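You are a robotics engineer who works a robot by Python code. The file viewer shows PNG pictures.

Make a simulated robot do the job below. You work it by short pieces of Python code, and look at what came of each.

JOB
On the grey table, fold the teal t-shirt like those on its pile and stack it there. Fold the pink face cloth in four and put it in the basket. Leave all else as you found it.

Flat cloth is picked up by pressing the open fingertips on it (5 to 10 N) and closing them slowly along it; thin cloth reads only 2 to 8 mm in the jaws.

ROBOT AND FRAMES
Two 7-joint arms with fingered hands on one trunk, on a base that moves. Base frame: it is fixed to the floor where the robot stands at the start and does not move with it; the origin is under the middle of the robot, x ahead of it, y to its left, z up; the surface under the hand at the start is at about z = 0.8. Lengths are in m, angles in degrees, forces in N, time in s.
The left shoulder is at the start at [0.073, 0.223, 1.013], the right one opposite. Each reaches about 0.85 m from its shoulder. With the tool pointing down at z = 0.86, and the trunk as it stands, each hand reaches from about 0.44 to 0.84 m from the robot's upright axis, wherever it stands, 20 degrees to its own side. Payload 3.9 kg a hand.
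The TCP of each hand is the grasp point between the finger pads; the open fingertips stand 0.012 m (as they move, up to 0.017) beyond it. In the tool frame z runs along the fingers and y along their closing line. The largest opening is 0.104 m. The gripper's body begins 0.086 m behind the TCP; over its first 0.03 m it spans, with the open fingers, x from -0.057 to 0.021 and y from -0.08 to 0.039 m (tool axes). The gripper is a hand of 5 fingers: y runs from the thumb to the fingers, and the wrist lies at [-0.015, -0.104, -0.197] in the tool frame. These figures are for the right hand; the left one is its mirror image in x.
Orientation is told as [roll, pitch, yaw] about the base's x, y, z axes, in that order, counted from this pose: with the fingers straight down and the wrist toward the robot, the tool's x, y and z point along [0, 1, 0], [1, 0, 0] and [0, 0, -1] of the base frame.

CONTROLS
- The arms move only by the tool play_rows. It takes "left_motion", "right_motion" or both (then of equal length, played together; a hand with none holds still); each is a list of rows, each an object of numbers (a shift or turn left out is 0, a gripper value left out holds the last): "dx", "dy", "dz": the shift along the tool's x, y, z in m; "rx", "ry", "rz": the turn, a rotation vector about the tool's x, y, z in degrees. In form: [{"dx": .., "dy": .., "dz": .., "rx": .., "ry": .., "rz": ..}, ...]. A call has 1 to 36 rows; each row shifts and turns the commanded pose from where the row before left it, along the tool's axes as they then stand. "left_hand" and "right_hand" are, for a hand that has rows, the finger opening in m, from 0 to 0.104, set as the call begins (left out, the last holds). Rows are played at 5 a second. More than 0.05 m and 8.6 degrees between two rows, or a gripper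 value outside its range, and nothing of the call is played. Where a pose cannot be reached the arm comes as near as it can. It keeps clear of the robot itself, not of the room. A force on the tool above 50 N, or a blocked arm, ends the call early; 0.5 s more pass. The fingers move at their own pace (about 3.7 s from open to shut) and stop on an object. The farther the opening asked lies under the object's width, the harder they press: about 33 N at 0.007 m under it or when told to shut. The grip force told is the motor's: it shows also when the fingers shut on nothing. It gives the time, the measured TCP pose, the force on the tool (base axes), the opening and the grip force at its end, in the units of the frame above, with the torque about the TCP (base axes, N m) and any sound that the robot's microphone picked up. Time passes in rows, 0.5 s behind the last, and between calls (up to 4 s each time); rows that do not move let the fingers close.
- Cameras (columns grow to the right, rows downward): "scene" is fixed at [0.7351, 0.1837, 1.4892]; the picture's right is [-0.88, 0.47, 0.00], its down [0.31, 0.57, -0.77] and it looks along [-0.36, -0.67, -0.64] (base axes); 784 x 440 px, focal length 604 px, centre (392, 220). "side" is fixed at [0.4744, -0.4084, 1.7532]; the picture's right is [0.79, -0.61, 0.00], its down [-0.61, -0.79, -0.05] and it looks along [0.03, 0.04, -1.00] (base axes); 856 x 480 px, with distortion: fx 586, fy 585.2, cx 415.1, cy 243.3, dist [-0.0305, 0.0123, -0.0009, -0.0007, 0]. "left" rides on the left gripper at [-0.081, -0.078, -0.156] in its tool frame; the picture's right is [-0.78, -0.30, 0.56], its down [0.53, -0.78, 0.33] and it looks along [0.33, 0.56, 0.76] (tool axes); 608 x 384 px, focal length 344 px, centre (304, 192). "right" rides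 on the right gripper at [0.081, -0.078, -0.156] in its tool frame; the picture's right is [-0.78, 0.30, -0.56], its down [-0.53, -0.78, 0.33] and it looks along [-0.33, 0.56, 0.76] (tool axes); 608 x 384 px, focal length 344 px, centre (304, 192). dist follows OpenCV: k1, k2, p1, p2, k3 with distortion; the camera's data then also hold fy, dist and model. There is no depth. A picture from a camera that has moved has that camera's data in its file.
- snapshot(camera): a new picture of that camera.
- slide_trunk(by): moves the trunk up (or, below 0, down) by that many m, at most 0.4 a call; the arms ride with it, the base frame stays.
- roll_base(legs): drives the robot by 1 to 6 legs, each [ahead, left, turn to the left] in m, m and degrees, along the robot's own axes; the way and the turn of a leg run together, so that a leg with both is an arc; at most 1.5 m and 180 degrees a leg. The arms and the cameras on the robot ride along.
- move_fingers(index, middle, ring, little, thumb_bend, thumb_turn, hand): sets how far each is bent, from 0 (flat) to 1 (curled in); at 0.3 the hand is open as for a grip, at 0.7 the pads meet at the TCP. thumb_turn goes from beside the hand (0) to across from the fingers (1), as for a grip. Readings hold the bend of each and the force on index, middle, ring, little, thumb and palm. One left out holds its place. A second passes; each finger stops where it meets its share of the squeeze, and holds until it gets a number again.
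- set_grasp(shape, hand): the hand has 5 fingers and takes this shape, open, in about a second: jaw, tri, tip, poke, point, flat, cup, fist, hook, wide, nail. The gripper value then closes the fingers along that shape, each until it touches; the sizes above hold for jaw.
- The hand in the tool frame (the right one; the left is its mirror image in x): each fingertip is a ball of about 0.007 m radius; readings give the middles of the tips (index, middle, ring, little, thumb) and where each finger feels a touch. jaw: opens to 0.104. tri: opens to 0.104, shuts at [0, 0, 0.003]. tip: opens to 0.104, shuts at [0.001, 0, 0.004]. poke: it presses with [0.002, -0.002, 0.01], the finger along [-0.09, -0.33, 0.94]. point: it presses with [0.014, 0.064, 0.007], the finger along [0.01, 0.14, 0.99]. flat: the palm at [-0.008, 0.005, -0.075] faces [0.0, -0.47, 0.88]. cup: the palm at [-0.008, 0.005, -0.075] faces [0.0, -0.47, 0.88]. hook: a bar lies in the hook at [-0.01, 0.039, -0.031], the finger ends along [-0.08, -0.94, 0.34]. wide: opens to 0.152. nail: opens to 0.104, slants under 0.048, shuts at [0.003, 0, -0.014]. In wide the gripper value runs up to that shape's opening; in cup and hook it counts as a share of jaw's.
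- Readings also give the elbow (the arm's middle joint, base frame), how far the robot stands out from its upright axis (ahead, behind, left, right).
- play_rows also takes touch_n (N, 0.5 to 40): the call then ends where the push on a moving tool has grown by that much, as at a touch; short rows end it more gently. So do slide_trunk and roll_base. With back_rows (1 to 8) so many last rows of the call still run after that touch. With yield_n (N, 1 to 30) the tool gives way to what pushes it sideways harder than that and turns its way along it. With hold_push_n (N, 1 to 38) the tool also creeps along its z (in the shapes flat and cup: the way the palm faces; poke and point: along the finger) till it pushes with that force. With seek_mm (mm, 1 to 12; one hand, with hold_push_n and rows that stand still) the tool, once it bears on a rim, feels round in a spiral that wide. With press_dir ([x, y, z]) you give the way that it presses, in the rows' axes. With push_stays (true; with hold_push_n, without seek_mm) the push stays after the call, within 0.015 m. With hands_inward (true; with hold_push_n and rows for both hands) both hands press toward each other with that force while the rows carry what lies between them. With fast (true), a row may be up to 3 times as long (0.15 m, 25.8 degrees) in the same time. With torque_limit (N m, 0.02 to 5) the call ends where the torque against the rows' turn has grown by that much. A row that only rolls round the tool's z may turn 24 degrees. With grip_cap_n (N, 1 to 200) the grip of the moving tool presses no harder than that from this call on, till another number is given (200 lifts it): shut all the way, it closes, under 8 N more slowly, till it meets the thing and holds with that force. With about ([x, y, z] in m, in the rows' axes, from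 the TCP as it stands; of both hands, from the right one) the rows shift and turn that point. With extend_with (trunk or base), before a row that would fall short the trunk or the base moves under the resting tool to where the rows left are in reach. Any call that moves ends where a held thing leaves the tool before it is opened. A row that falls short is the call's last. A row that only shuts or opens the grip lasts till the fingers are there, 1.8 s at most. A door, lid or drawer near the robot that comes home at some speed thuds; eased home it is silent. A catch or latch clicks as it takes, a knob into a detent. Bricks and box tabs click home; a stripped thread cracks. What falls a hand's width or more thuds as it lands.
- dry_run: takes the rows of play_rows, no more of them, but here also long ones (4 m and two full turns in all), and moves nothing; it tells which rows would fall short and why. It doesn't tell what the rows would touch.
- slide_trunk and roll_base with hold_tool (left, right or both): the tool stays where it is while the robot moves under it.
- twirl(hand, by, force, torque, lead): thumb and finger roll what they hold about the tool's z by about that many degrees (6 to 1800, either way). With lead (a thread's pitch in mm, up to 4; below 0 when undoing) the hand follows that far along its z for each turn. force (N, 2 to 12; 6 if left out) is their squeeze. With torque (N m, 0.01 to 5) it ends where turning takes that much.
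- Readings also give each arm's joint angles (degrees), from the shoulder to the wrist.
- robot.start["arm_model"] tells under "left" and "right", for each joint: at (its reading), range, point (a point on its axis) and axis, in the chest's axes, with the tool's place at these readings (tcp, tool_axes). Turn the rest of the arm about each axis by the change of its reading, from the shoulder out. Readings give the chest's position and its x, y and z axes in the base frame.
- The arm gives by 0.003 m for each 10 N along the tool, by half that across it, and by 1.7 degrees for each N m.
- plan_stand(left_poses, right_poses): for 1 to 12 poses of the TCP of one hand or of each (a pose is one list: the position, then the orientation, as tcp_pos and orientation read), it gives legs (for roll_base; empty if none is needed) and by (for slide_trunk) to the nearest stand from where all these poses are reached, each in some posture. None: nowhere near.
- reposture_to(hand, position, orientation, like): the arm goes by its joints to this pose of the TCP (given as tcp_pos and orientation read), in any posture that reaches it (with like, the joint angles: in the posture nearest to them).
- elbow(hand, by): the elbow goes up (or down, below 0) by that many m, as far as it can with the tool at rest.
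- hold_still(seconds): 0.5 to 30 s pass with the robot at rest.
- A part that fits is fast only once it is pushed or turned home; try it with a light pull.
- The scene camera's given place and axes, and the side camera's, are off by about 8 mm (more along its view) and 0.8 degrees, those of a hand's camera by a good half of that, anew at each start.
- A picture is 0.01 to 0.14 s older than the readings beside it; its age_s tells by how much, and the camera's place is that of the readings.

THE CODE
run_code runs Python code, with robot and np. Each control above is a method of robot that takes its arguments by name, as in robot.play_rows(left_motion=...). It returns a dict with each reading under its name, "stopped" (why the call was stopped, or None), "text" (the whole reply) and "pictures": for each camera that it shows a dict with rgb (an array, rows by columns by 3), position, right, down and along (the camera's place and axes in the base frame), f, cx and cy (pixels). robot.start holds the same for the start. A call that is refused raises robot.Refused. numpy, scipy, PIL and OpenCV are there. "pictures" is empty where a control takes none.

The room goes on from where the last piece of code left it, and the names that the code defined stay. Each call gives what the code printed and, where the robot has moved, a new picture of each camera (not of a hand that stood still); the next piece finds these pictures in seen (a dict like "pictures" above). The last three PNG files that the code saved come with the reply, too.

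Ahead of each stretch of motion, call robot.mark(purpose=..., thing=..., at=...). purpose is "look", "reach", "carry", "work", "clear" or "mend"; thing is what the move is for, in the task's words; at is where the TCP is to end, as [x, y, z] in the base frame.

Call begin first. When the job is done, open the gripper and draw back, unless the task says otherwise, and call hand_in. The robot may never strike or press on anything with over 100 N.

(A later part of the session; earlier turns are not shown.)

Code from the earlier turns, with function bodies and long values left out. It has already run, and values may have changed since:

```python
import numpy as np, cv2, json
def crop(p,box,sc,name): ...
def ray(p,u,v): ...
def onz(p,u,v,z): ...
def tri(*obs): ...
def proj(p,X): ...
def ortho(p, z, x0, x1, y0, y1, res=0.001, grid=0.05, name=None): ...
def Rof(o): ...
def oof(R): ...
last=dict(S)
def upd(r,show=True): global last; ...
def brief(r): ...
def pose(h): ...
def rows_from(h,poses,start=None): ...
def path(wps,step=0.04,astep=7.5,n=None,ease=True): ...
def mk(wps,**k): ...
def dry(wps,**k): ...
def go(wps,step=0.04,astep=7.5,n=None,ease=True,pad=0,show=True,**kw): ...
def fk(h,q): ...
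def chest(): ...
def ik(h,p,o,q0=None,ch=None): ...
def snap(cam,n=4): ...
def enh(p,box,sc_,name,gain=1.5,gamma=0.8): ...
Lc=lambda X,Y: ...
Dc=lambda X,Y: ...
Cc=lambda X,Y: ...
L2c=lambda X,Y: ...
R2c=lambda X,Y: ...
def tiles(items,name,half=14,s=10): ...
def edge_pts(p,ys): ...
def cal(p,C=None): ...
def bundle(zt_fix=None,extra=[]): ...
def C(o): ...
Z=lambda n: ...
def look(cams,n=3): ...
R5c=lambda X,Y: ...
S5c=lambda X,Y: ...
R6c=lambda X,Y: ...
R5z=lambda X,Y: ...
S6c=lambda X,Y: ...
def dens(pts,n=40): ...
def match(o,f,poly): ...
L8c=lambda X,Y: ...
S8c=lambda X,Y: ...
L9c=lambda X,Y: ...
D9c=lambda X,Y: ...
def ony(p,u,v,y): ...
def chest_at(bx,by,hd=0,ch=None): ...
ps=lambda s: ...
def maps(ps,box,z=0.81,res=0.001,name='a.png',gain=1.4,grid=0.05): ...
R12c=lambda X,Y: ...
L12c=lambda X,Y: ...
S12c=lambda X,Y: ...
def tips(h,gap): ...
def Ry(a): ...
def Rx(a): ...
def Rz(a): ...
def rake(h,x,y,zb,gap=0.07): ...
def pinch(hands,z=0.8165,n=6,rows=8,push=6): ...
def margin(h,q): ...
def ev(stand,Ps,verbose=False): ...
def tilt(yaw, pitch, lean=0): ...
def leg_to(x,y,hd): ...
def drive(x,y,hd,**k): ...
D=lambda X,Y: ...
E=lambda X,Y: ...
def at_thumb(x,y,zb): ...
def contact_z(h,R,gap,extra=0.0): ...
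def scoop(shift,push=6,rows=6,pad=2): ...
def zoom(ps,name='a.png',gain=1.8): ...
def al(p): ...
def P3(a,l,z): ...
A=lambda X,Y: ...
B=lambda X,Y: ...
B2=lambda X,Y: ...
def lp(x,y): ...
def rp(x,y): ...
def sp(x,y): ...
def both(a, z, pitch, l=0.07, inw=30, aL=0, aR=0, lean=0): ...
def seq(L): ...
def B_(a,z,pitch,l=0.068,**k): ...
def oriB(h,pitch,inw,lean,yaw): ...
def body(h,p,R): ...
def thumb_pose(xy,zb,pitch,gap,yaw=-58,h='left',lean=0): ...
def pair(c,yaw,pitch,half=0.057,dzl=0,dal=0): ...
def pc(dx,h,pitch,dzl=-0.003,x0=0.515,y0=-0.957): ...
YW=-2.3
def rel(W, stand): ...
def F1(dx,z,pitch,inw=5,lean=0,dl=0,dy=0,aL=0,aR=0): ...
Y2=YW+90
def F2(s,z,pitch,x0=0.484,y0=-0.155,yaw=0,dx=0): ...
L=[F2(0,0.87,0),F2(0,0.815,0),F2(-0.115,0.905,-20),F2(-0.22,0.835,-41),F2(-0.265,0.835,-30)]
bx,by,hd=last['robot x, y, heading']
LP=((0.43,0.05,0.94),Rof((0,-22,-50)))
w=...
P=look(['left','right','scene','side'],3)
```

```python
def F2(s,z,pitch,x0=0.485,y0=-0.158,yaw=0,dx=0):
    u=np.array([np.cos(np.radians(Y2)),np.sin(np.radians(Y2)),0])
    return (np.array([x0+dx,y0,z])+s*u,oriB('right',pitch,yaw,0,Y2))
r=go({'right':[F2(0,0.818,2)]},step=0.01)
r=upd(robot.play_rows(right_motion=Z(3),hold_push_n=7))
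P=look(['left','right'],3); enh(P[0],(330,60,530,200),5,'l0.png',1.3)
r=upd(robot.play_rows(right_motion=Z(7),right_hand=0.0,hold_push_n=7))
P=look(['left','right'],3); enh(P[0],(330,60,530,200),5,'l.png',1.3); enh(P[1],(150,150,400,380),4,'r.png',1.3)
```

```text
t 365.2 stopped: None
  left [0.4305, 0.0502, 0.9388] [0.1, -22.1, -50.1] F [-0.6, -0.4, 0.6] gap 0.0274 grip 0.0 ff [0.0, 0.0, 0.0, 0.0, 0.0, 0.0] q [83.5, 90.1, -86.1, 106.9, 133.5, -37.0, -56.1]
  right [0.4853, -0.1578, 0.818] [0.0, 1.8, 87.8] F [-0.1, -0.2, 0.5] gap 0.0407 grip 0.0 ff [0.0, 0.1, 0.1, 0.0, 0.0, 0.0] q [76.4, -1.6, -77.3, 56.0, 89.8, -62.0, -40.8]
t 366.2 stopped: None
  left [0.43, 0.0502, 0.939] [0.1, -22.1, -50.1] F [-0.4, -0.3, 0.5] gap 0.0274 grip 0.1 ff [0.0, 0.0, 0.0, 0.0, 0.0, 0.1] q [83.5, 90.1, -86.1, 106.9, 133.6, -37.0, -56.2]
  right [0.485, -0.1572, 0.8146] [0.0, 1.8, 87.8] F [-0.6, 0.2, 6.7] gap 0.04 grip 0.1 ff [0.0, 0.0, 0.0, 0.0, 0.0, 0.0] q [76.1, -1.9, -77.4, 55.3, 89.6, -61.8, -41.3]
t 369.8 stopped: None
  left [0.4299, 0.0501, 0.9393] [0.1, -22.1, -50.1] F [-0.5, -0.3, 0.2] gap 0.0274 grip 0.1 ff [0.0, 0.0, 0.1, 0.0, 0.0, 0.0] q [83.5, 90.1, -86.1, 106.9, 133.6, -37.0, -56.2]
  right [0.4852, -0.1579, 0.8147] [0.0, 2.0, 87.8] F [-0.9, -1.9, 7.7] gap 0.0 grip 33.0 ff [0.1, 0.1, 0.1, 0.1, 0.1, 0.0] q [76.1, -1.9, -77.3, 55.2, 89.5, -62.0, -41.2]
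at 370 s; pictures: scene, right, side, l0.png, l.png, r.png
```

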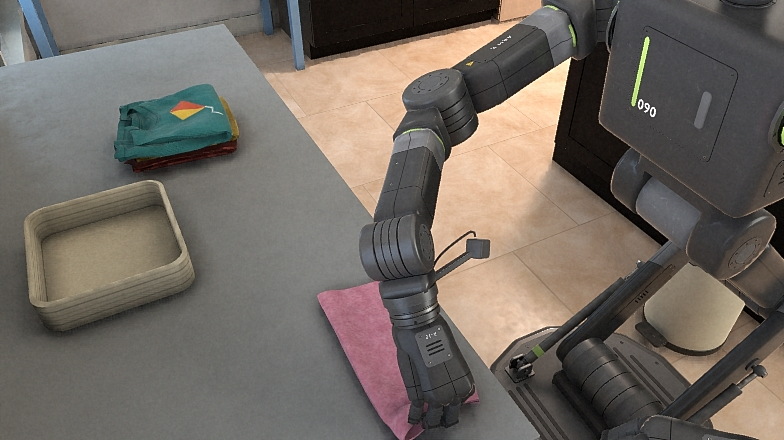

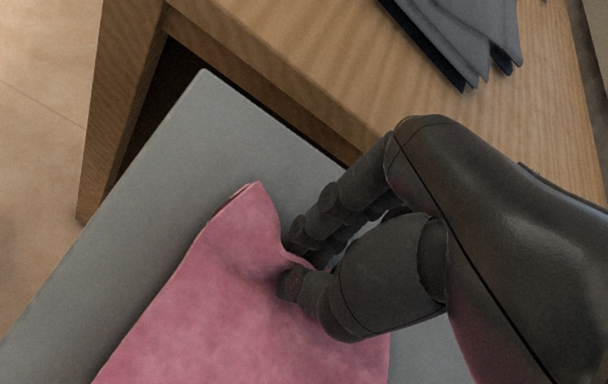

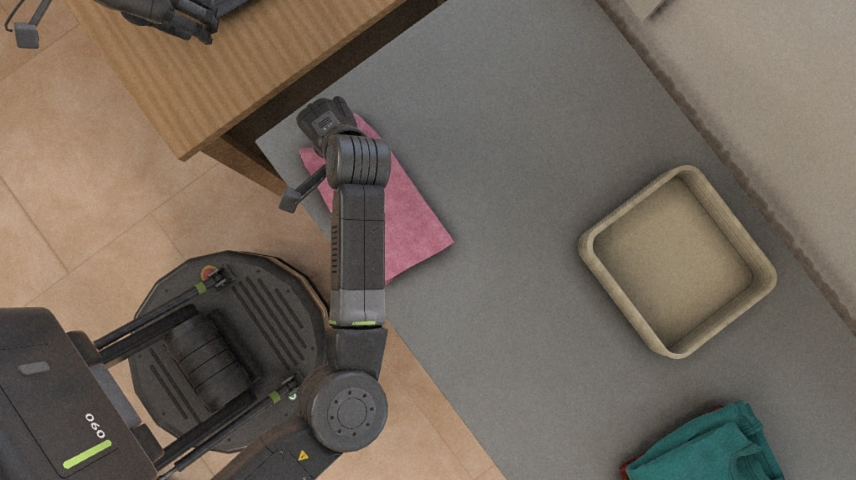

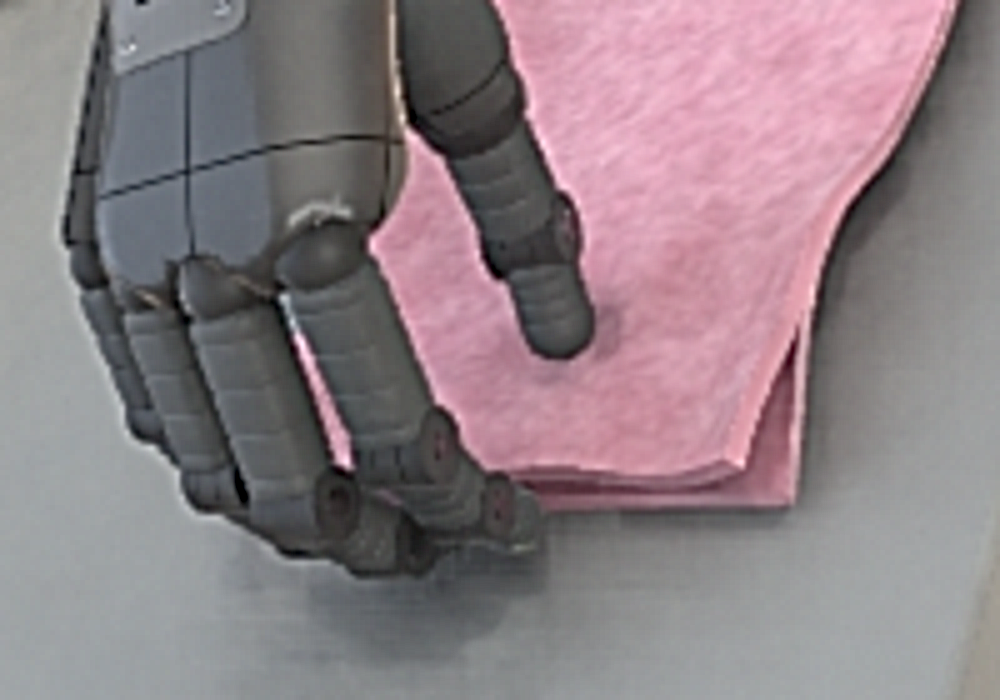

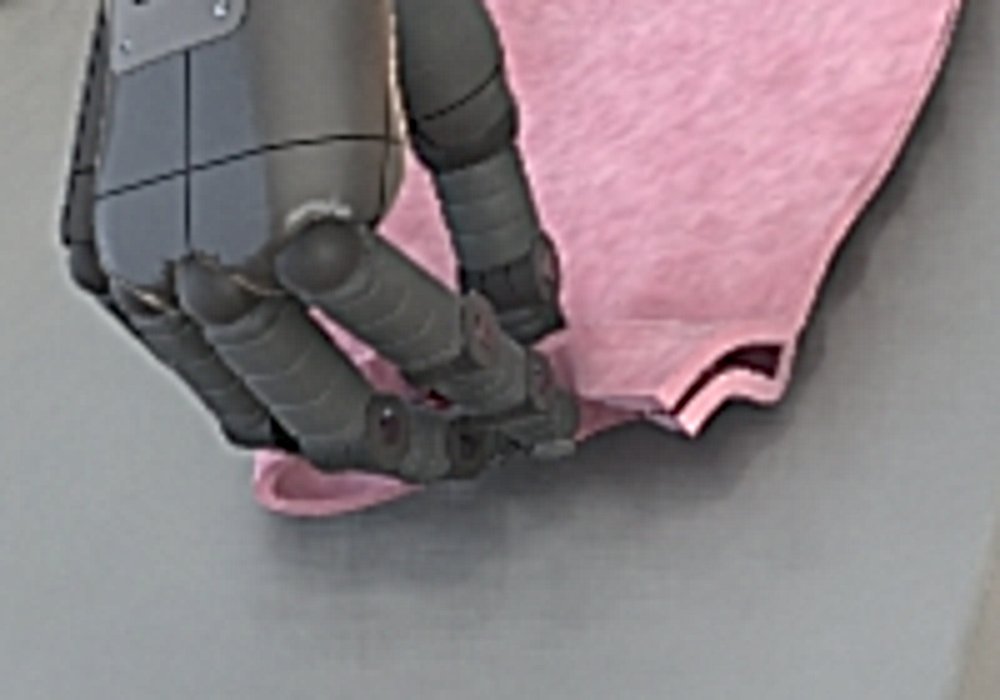

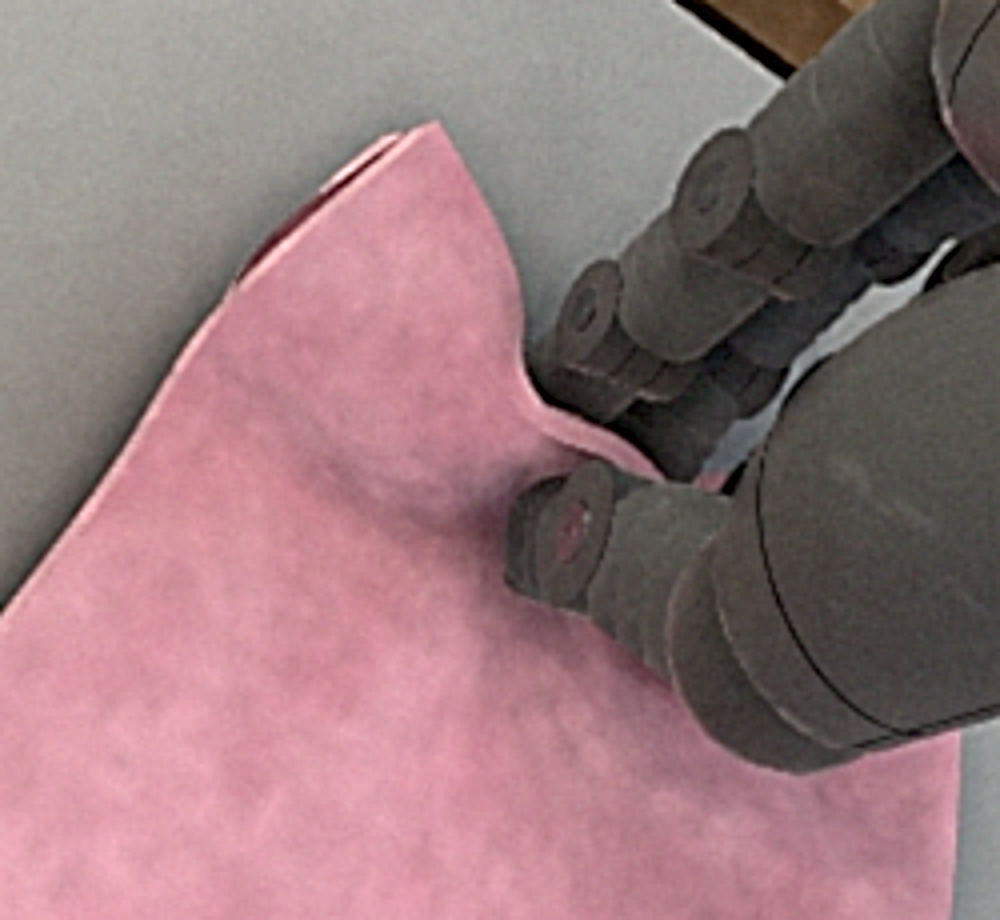

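```python
robot.mark(purpose='work',thing='pink face cloth, second fold',at=[0.476,-0.375,0.84])
r=go({'right':[F2(-0.002,0.832,1),F2(-0.014,0.865,-4)]},step=0.012)
P=look(['left','right','scene','side'],3); enh(P[0],(330,40,530,200),5,'l.png',1.3)
maps([P[3]],(0.38,0.62,-0.45,-0.07),z=0.808,res=0.0004,name='b.png',gain=1.4)
```

```text
t 371.2 stopped: None
  left [0.4305, 0.0501, 0.9391] [0.1, -22.1, -50.1] F [-0.3, -0.6, 0.3] gap 0.0274 grip 0.0 ff [0.0, 0.0, 0.0, 0.0, 0.0, 0.1] q [83.5, 90.1, -86.1, 106.9, 133.6, -37.0, -56.2]
  right [0.4839, -0.1726, 0.8614] [0.0, -4.2, 87.7] F [-0.4, 0.1, 0.2] gap 0.0 grip 33.4 ff [0.0, 0.1, 0.1, 0.0, 0.0, 0.0] q [76.6, 4.6, -72.5, 64.6, 91.7, -62.4, -39.5]
at 371 s; pictures: scene, right, side, l.png, b.png
```

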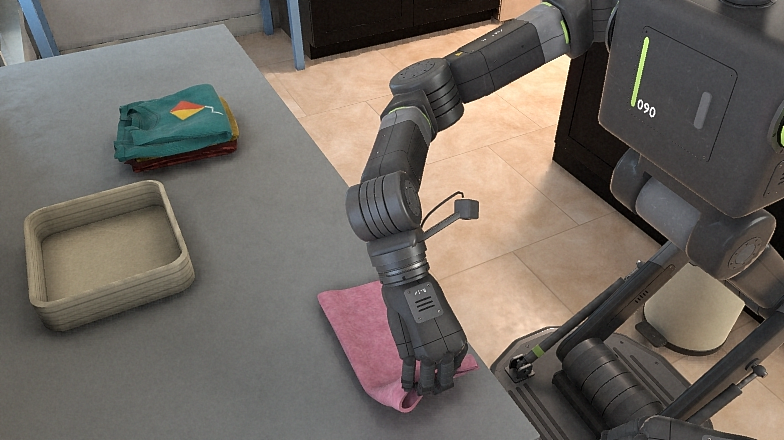

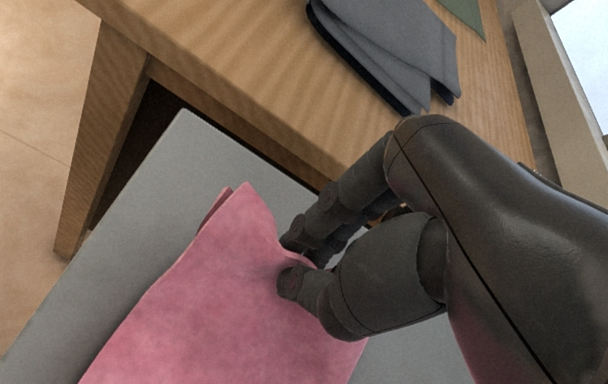

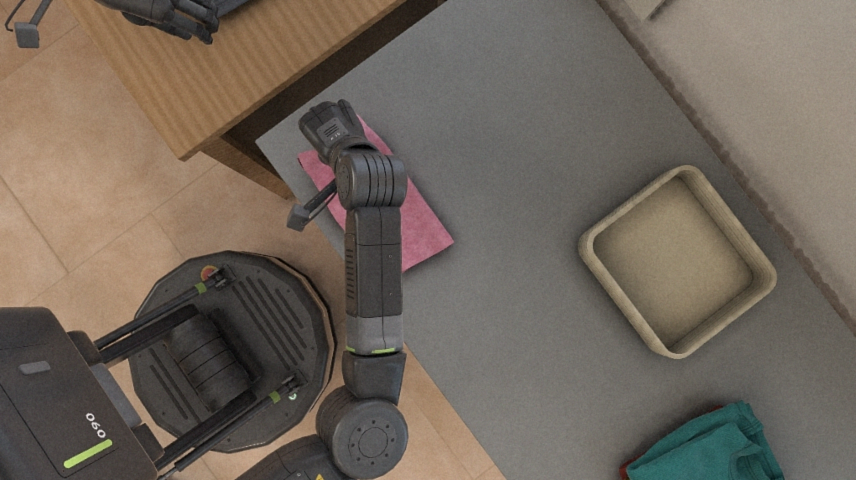

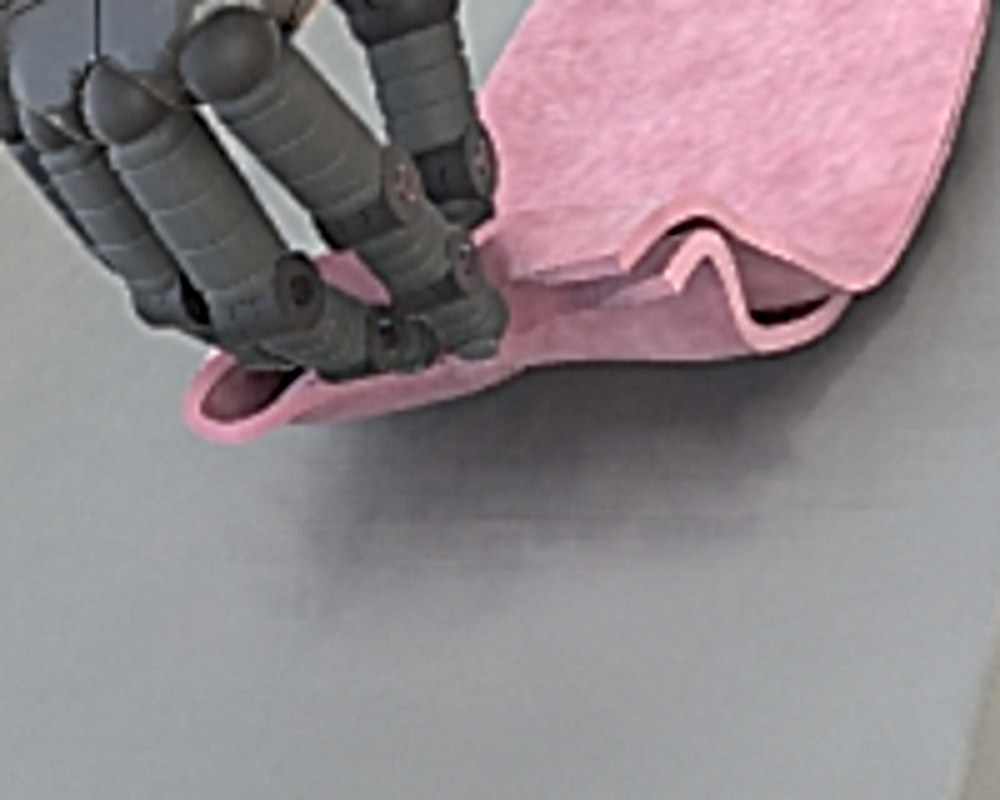

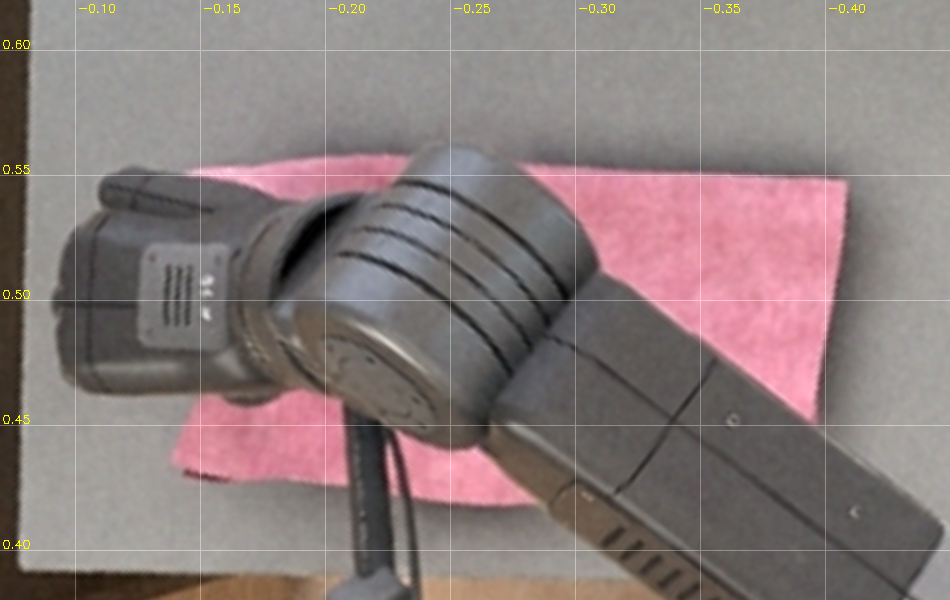

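```python
W=[F2(-0.055,0.895,-11),F2(-0.112,0.906,-22,dx=-0.001),F2(-0.17,0.889,-33,dx=-0.002),F2(-0.208,0.858,-40,dx=-0.003)]
t=robot.dry_run(**mk({'right':W+[F2(-0.226,0.838,-44,dx=-0.003),F2(-0.27,0.838,-30,dx=-0.003)]},step=0.015))['text']; print(t[:300])
if t.startswith('every'):
    r=go({'right':W},step=0.016,astep=5); print(last['right_elbow'])
    P=look(['left','right','scene','side'],3)
    maps([P[1],P[3]],(0.38,0.62,-0.47,-0.17),z=0.81,res=0.0005,name='b.png',gain=1.4)
    enh(P[2],(280,220,520,400),5,'sc.png',1.2)
```

```text
every row is in reach
right fingertips at the last pose, as now bent (base frame): [[0.464, -0.425, 0.836], [0.481, -0.425, 0.835], [0.498, -0.429, 0.839], [0.513, -0.435, 0.85], [0.471, -0.44, 0.828]]
t 374.4 stopped: None
  left [0.4304, 0.0501, 0.939] [0.1, -22.1, -50.1] F [-0.2, -0.7, 0.3] gap 0.0274 grip 0.2 ff [0.0, 0.0, 0.0, 0.0, 0.0, 0.1] q [83.4, 90.1, -86.1, 106.7, 134.0, -37.1, -56.6]
  right [0.4733, -0.3656, 0.8587] [-0.6, -39.7, 87.9] F [0.0, 0.3, 0.3] gap 0.0 grip 33.3 ff [0.0, 0.0, 0.0, 0.1, 0.0, 0.0] q [50.6, 31.7, -44.5, 73.0, 123.9, -67.3, -80.2]
[0.191, -0.672, 0.936]
at 375 s; pictures: scene, right, side, b.png, sc.png
```

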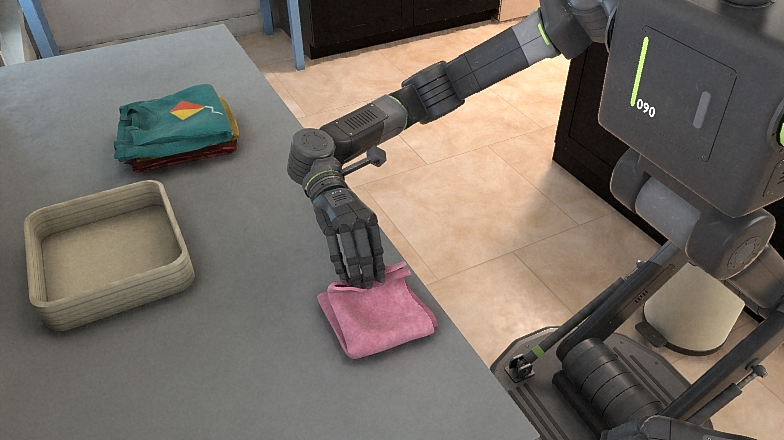

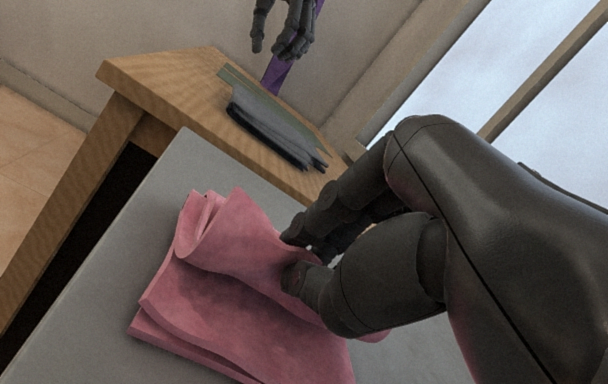

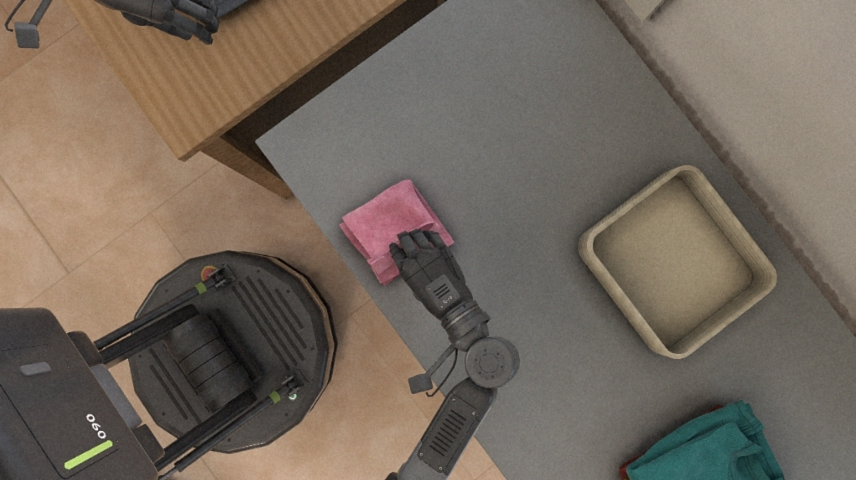

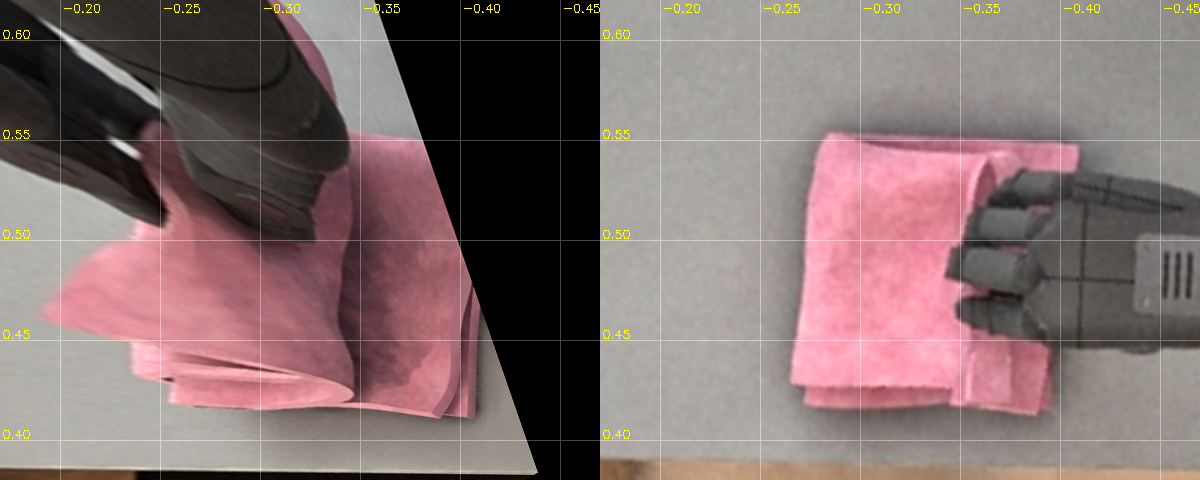

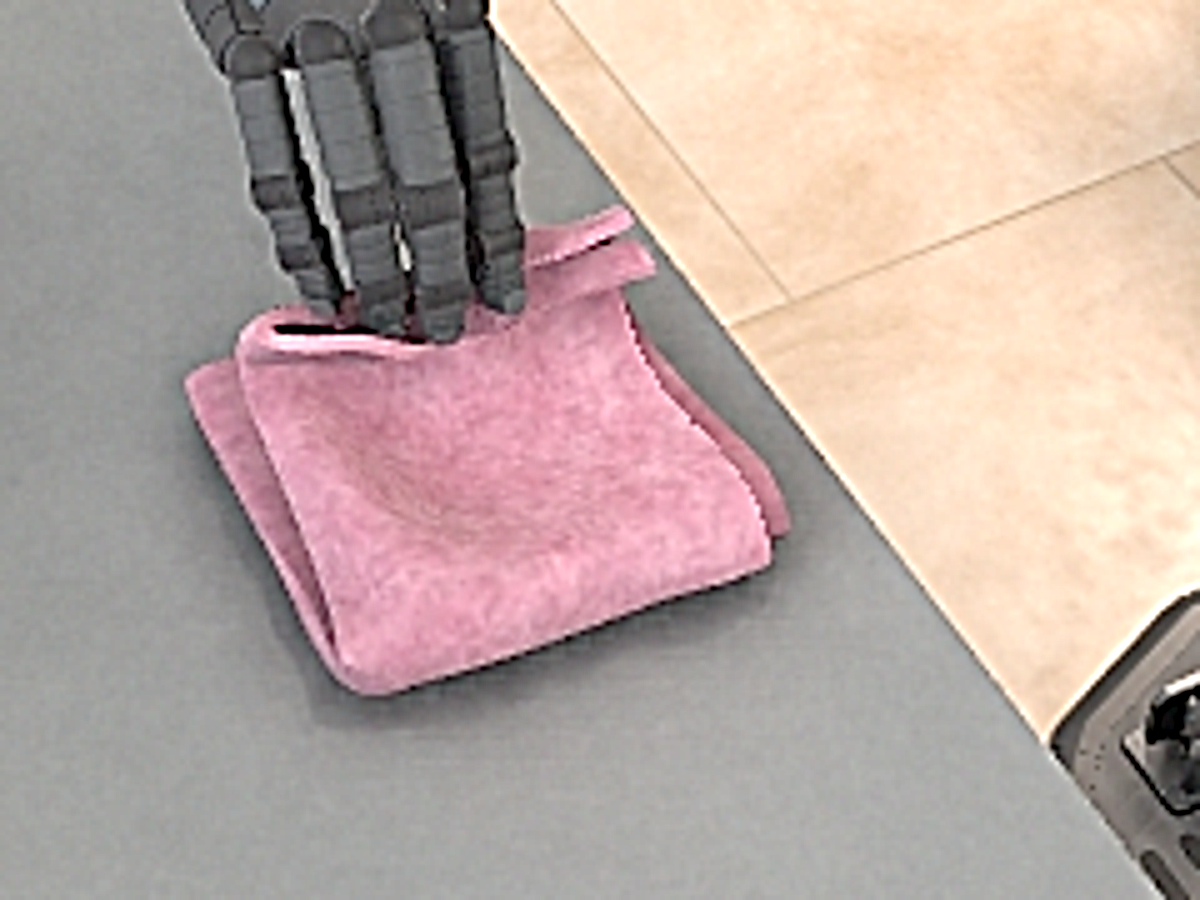

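```python
r=go({'right':[F2(-0.224,0.839,-44,dx=-0.001)]},step=0.008)
robot.mark(purpose='clear',thing='pink face cloth',at=[0.474,-0.43,0.84])
r=upd(robot.play_rows(right_motion=Z(3),right_hand=0.028))
r=go({'right':[F2(-0.248,0.838,-35,dx=-0.001),F2(-0.272,0.839,-25,dx=-0.001)]},step=0.01,astep=4)
P=look(['left','right','scene','side'],3)
maps([P[1],P[3]],(0.38,0.62,-0.47,-0.17),z=0.815,res=0.0005,name='b.png',gain=1.4)
enh(P[2],(280,220,520,400),5,'sc.png',1.2)
```

```text
t 375.7 stopped: None
  left [0.4304, 0.0502, 0.939] [0.1, -22.1, -50.1] F [-0.3, -0.7, 0.2] gap 0.0274 grip 0.0 ff [0.1, 0.1, 0.1, 0.0, 0.1, 0.1] q [83.4, 90.1, -86.1, 106.7, 134.0, -37.1, -56.6]
  right [0.4753, -0.3812, 0.8385] [0.2, -44.0, 87.4] F [-0.3, 0.2, 0.5] gap 0.0 grip 33.0 ff [0.0, 0.0, 0.0, 0.1, 0.0, 0.0] q [48.0, 30.2, -41.6, 66.3, 127.5, -71.7, -87.2]
t 377.2 stopped: None
  left [0.4304, 0.0502, 0.9389] [0.1, -22.1, -50.1] F [0.1, -0.6, 0.2] gap 0.0274 grip 0.1 ff [0.0, 0.1, 0.1, 0.0, 0.0, 0.1] q [83.4, 90.1, -86.1, 106.7, 134.0, -37.1, -56.6]
  right [0.4754, -0.3813, 0.8385] [0.3, -44.0, 87.3] F [-0.3, 0.0, 0.5] gap 0.0273 grip 0.0 ff [0.0, 0.0, 0.0, 0.0, 0.0, 0.1] q [48.1, 30.2, -41.7, 66.3, 127.5, -71.7, -87.1]
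t 378.5 stopped: None
  left [0.4303, 0.05, 0.939] [0.1, -22.1, -50.1] F [-0.4, -0.7, 0.4] gap 0.0274 grip 0.0 ff [0.0, 0.0, 0.0, 0.1, 0.0, 0.0] q [83.5, 90.2, -86.1, 106.7, 133.9, -37.2, -56.5]
  right [0.4733, -0.431, 0.8393] [0.1, -25.2, 87.8] F [-0.4, 0.4, -0.1] gap 0.0272 grip 0.2 ff [0.0, 0.0, 0.1, 0.0, 0.0, 0.0] q [56.0, 37.9, -49.6, 73.0, 116.9, -71.9, -75.8]
at 379 s; pictures: scene, right, side, b.png, sc.png
```

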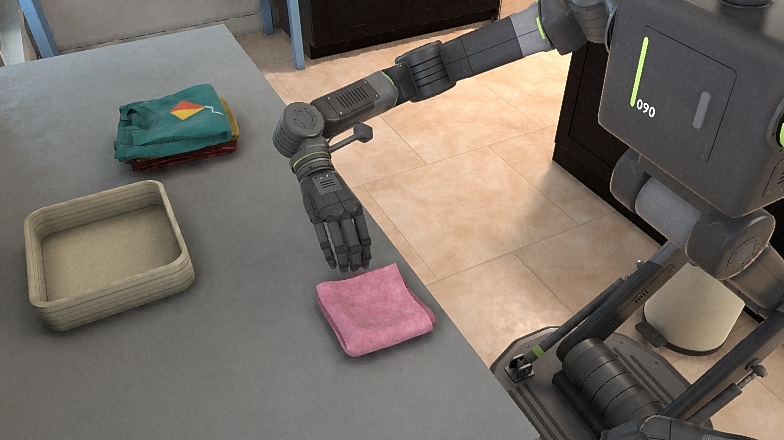

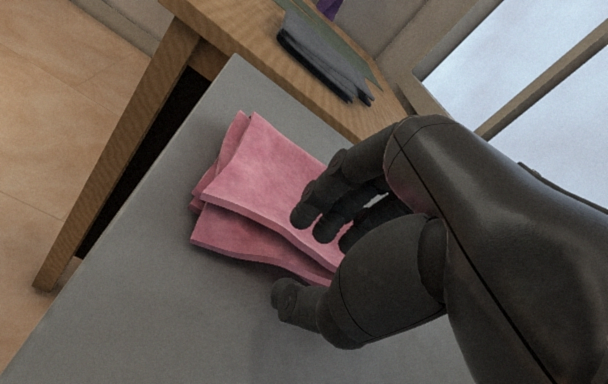

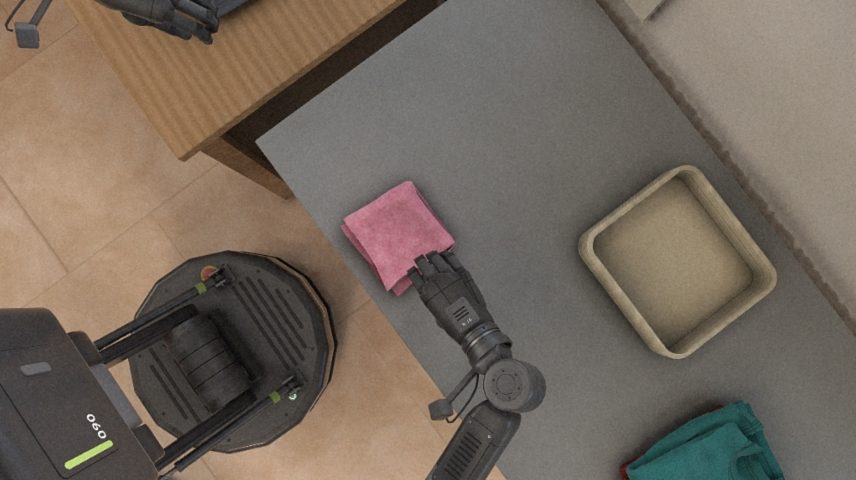

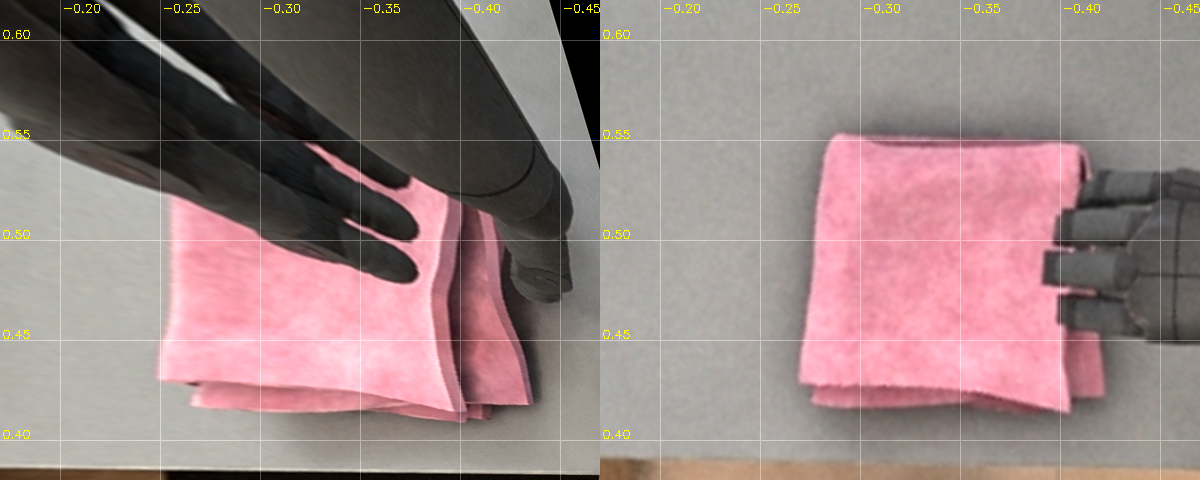

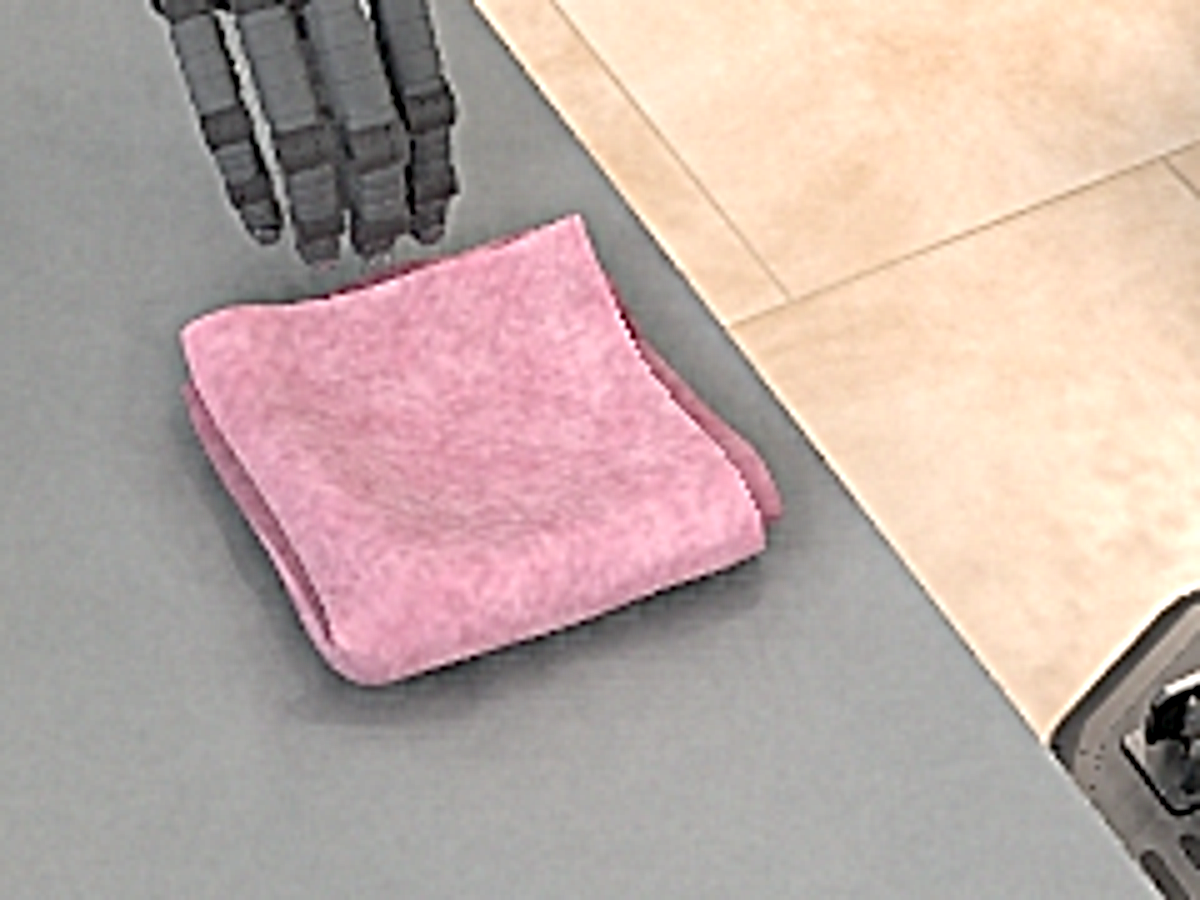

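```python
def BK(y,z,pitch,x=0.793,yaw=88.7,lean=0): return (np.array([x,y,z]),oriB('right',pitch,0,lean,yaw))
L=[BK(-0.70,0.99,25),BK(-0.68,0.92,28),BK(-0.612,0.83,10),BK(-0.61,0.95,5)]
for hd in (0,15,30,45):
    print(hd,[(by,round(ev((0.12,by,hd),{'right':L}),0)) for by in (-0.4,-0.5,-0.6,-0.7,-0.8,-0.9)])
print(last['left_elbow'])
```

```text
0 [(-0.4, np.float64(-47.0)), (-0.5, np.float64(-39.0)), (-0.6, np.float64(-56.0)), (-0.7, np.float64(-94.0)), (-0.8, np.float64(-156.0)), (-0.9, np.float64(-242.0))]
15 [(-0.4, np.float64(10.0)), (-0.5, np.float64(11.0)), (-0.6, np.float64(14.0)), (-0.7, np.float64(-16.0)), (-0.8, np.float64(-72.0)), (-0.9, np.float64(-147.0))]
30 [(-0.4, np.float64(7.0)), (-0.5, np.float64(9.0)), (-0.6, np.float64(10.0)), (-0.7, np.float64(13.0)), (-0.8, np.float64(-1.0)), (-0.9, np.float64(-66.0))]
45 [(-0.4, np.float64(14.0)), (-0.5, np.float64(15.0)), (-0.6, np.float64(13.0)), (-0.7, np.float64(12.0)), (-0.8, np.float64(13.0)), (-0.9, np.float64(7.0))]
[0.041, 0.271, 1.121]
at 379 s; pictures: none, as the robot has not moved
```

```python
for st in ((0.12,-0.48,35),(0.10,-0.5,45),(0.12,-0.55,20)):
    print(st,ev(st,{'right':L},True))
Y3=85.5
def F3(s,z,pitch,x0=0.483,y0=-0.2965):
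    u=np.array([np.cos(np.radians(Y3)),np.sin(np.radians(Y3)),0])
    return (np.array([x0,y0,z])+s*u,oriB('right',pitch,0,0,Y3))
w={'right':[F2(-0.27,0.872,-20),F3(-0.06,0.885,-5),F3(-0.003,0.868,4),F3(0,0.85,5)]}
t=robot.dry_run(**mk(w,step=0.02))['text']; print(t[:300])
if t.startswith('every'):
    robot.mark(purpose='reach',thing='pink face cloth, folded edge',at=[0.483,-0.2965,0.82])
    r=go(w,step=0.02,right_hand=0.046)
    P=look(['left','right','scene','side'],3)
    maps([P[0],P[1],P[3]],(0.38,0.62,-0.47,-0.22),z=0.815,res=0.0005,name='b.png',gain=1.4)
```

```text
right [ 0.793 -0.7    0.99 ] [  80.   70.  -50.   67.   86. -106.  -58.] 0.0 [ 0.5466 -0.8224  1.1061]
right [ 0.793 -0.68   0.92 ] [ 72.  69. -53.  70.  85. -97. -56.] 0.0 [ 0.5457 -0.8205  1.0858]
right [ 0.793 -0.612  0.83 ] [ 57.  67. -49.  69.  99. -76. -61.] 0.0 [ 0.5377 -0.8209  1.0491]
right [ 0.793 -0.61   0.95 ] [ 68.  70. -45.  70. 102. -88. -56.] 0.0 [ 0.5418 -0.8254  1.0809]
(0.12, -0.48, 35) 9.30521756663404
right [ 0.793 -0.7    0.99 ] [  77.   84.  -52.   69.   91. -102.  -58.] 0.0 [ 0.5435 -0.8283  1.1212]
right [ 0.793 -0.68   0.92 ] [ 70.  83. -57.  72.  92. -91. -55.] 0.0 [ 0.5446 -0.8263  1.1109]
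right [ 0.793 -0.612  0.83 ] [ 56.  82. -60.  71. 112. -67. -63.] 0.0 [ 0.5443 -0.8245  1.0928]
right [ 0.793 -0.61   0.95 ] [ 67.  85. -53.  72. 112. -81. -58.] 0.0 [ 0.5389 -0.8342  1.1143]
(0.1, -0.5, 45) 12.8136844613177
right [ 0.793 -0.7    0.99 ] [  91.   36.  -57.   48.   77. -104.  -59.] 0.0 [ 0.5429 -0.8231  1.1166]
right [ 0.793 -0.68   0.92 ] [ 84.  34. -59.  50.  74. -98. -57.] 0.0 [ 0.5425 -0.8134  1.0836]
right [ 0.793 -0.612  0.83 ] [ 72.  32. -51.  48.  82. -82. -62.] 0.0 [ 0.5311 -0.8064  1.0257]
right [ 0.793 -0.61   0.95 ] [ 81.  34. -48.  51.  86. -91. -56.] 0.0 [ 0.5402 -0.8163  1.072 ]
(0.12, -0.55, 20) 10.766821198695835
every row is in reach
right fingertips at the last pose, as now bent (base frame): [[0.478, -0.275, 0.844], [0.495, -0.276, 0.844], [0.512, -0.276, 0.847], [0.526, -0.274, 0.86], [0.481, -0.318, 0.849]]
t 381.1 stopped: None
  left [0.4305, 0.0501, 0.939] [0.1, -22.1, -50.1] F [-0.3, -0.2, 0.3] gap 0.0274 grip 0.0 ff [0.1, 0.0, 0.1, 0.0, 0.0, 0.0] q [83.5, 90.2, -86.1, 106.9, 133.7, -37.1, -56.3]
  right [0.4827, -0.2955, 0.8499] [0.1, 5.0, 85.6] F [0.0, 0.0, 0.4] gap 0.0438 grip 0.1 ff [0.0, 0.0, 0.0, 0.0, 0.0, 0.1] q [75.6, 18.6, -71.2, 75.3, 88.5, -71.2, -38.0]
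at 381 s; pictures: scene, right, side, b.png
```

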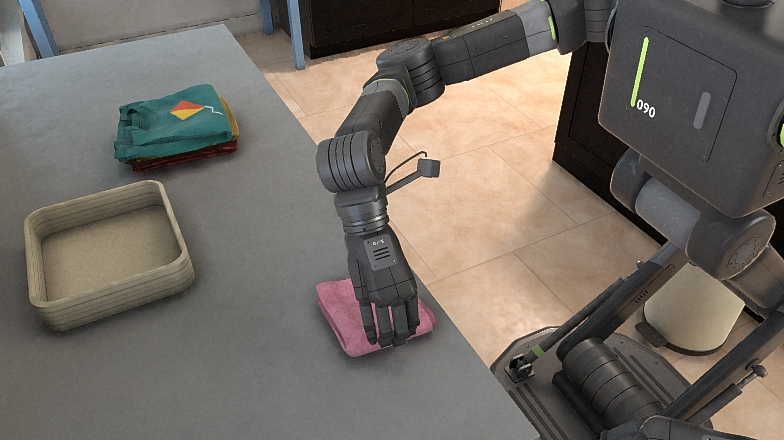

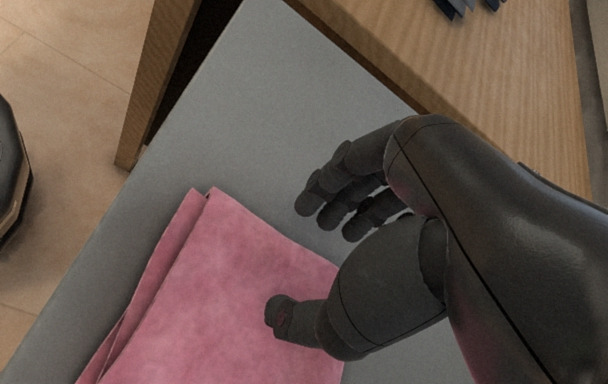

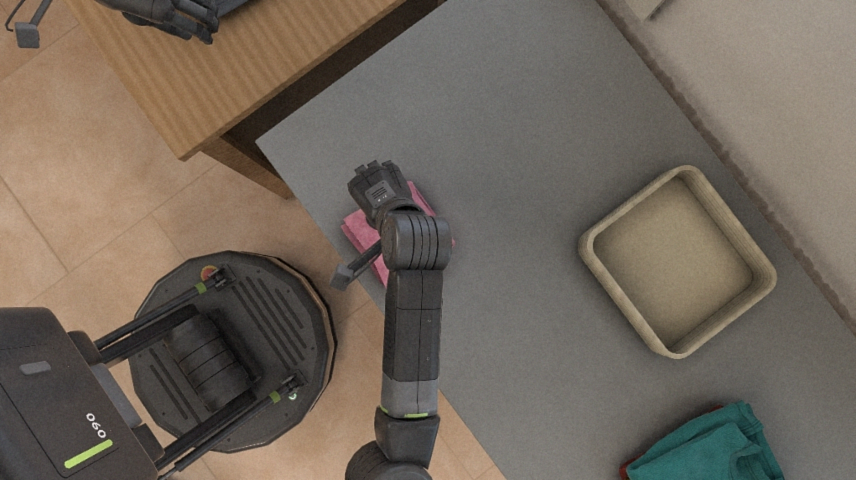

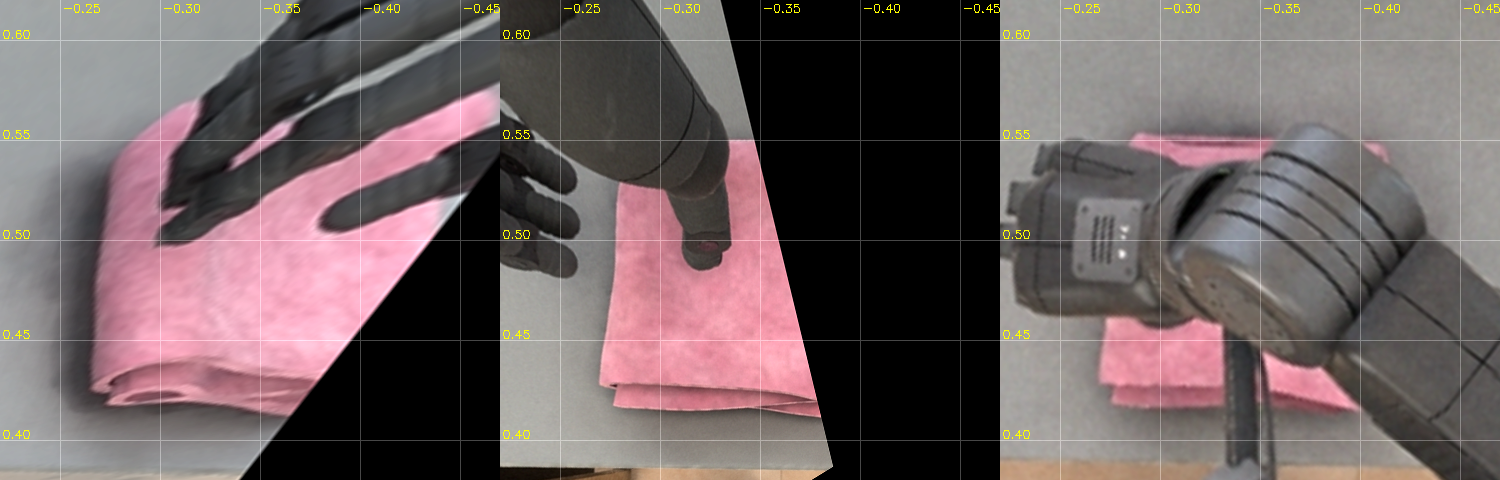

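```python
r=go({'right':[F3(0.002,0.821,5)]},step=0.01)
r=upd(robot.play_rows(right_motion=Z(3),hold_push_n=7))
P=look(['left'],3); enh(P[0],(340,0,520,130),6,'l0.png',1.3)
r=upd(robot.play_rows(right_motion=Z(8),right_hand=0.0,hold_push_n=7))
P=look(['left','right'],3); enh(P[0],(340,0,520,130),6,'l.png',1.3); enh(P[1],(150,150,400,380),4,'r.png',1.3)
```

```text
t 382.0 stopped: None
  left [0.4304, 0.0502, 0.9389] [0.1, -22.1, -50.1] F [-0.4, -0.4, 0.4] gap 0.0274 grip 0.0 ff [0.1, 0.1, 0.0, 0.0, 0.1, 0.0] q [83.5, 90.2, -86.1, 106.8, 133.7, -37.1, -56.3]
  right [0.4833, -0.2944, 0.8214] [0.1, 5.0, 85.6] F [-0.3, -0.1, 1.8] gap 0.044 grip 0.1 ff [0.0, 0.0, 0.1, 0.0, 0.0, 0.0] q [73.0, 17.9, -71.7, 73.5, 87.1, -69.1, -40.0]
t 382.8 stopped: None
  left [0.4303, 0.0502, 0.9389] [0.1, -22.1, -50.1] F [-0.3, -0.3, 0.4] gap 0.0274 grip 0.0 ff [0.1, 0.0, 0.0, 0.1, 0.0, 0.1] q [83.5, 90.1, -86.1, 106.8, 133.7, -37.1, -56.3]
  right [0.483, -0.2946, 0.8187] [0.1, 5.1, 85.6] F [-0.3, 0.2, 4.7] gap 0.0441 grip 0.0 ff [0.0, 0.0, 0.0, 0.1, 0.0, 0.1] q [72.8, 17.9, -71.8, 73.4, 86.9, -68.9, -40.1]
t 386.6 stopped: None
  left [0.4299, 0.0501, 0.9392] [0.1, -22.1, -50.1] F [-0.5, -0.4, 0.3] gap 0.0274 grip 0.1 ff [0.0, 0.1, 0.0, 0.1, 0.0, 0.0] q [83.5, 90.1, -86.1, 106.8, 133.8, -37.1, -56.4]
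  right [0.4831, -0.2958, 0.8181] [-0.1, 5.2, 85.5] F [-0.9, -1.6, 7.2] gap 0.0 grip 33.5 ff [0.0, 0.0, 0.0, 0.0, 0.0, 0.0] q [72.7, 17.9, -71.8, 73.4, 86.8, -68.8, -40.2]
at 387 s; pictures: scene, right, side, l0.png, l.png, r.png
```

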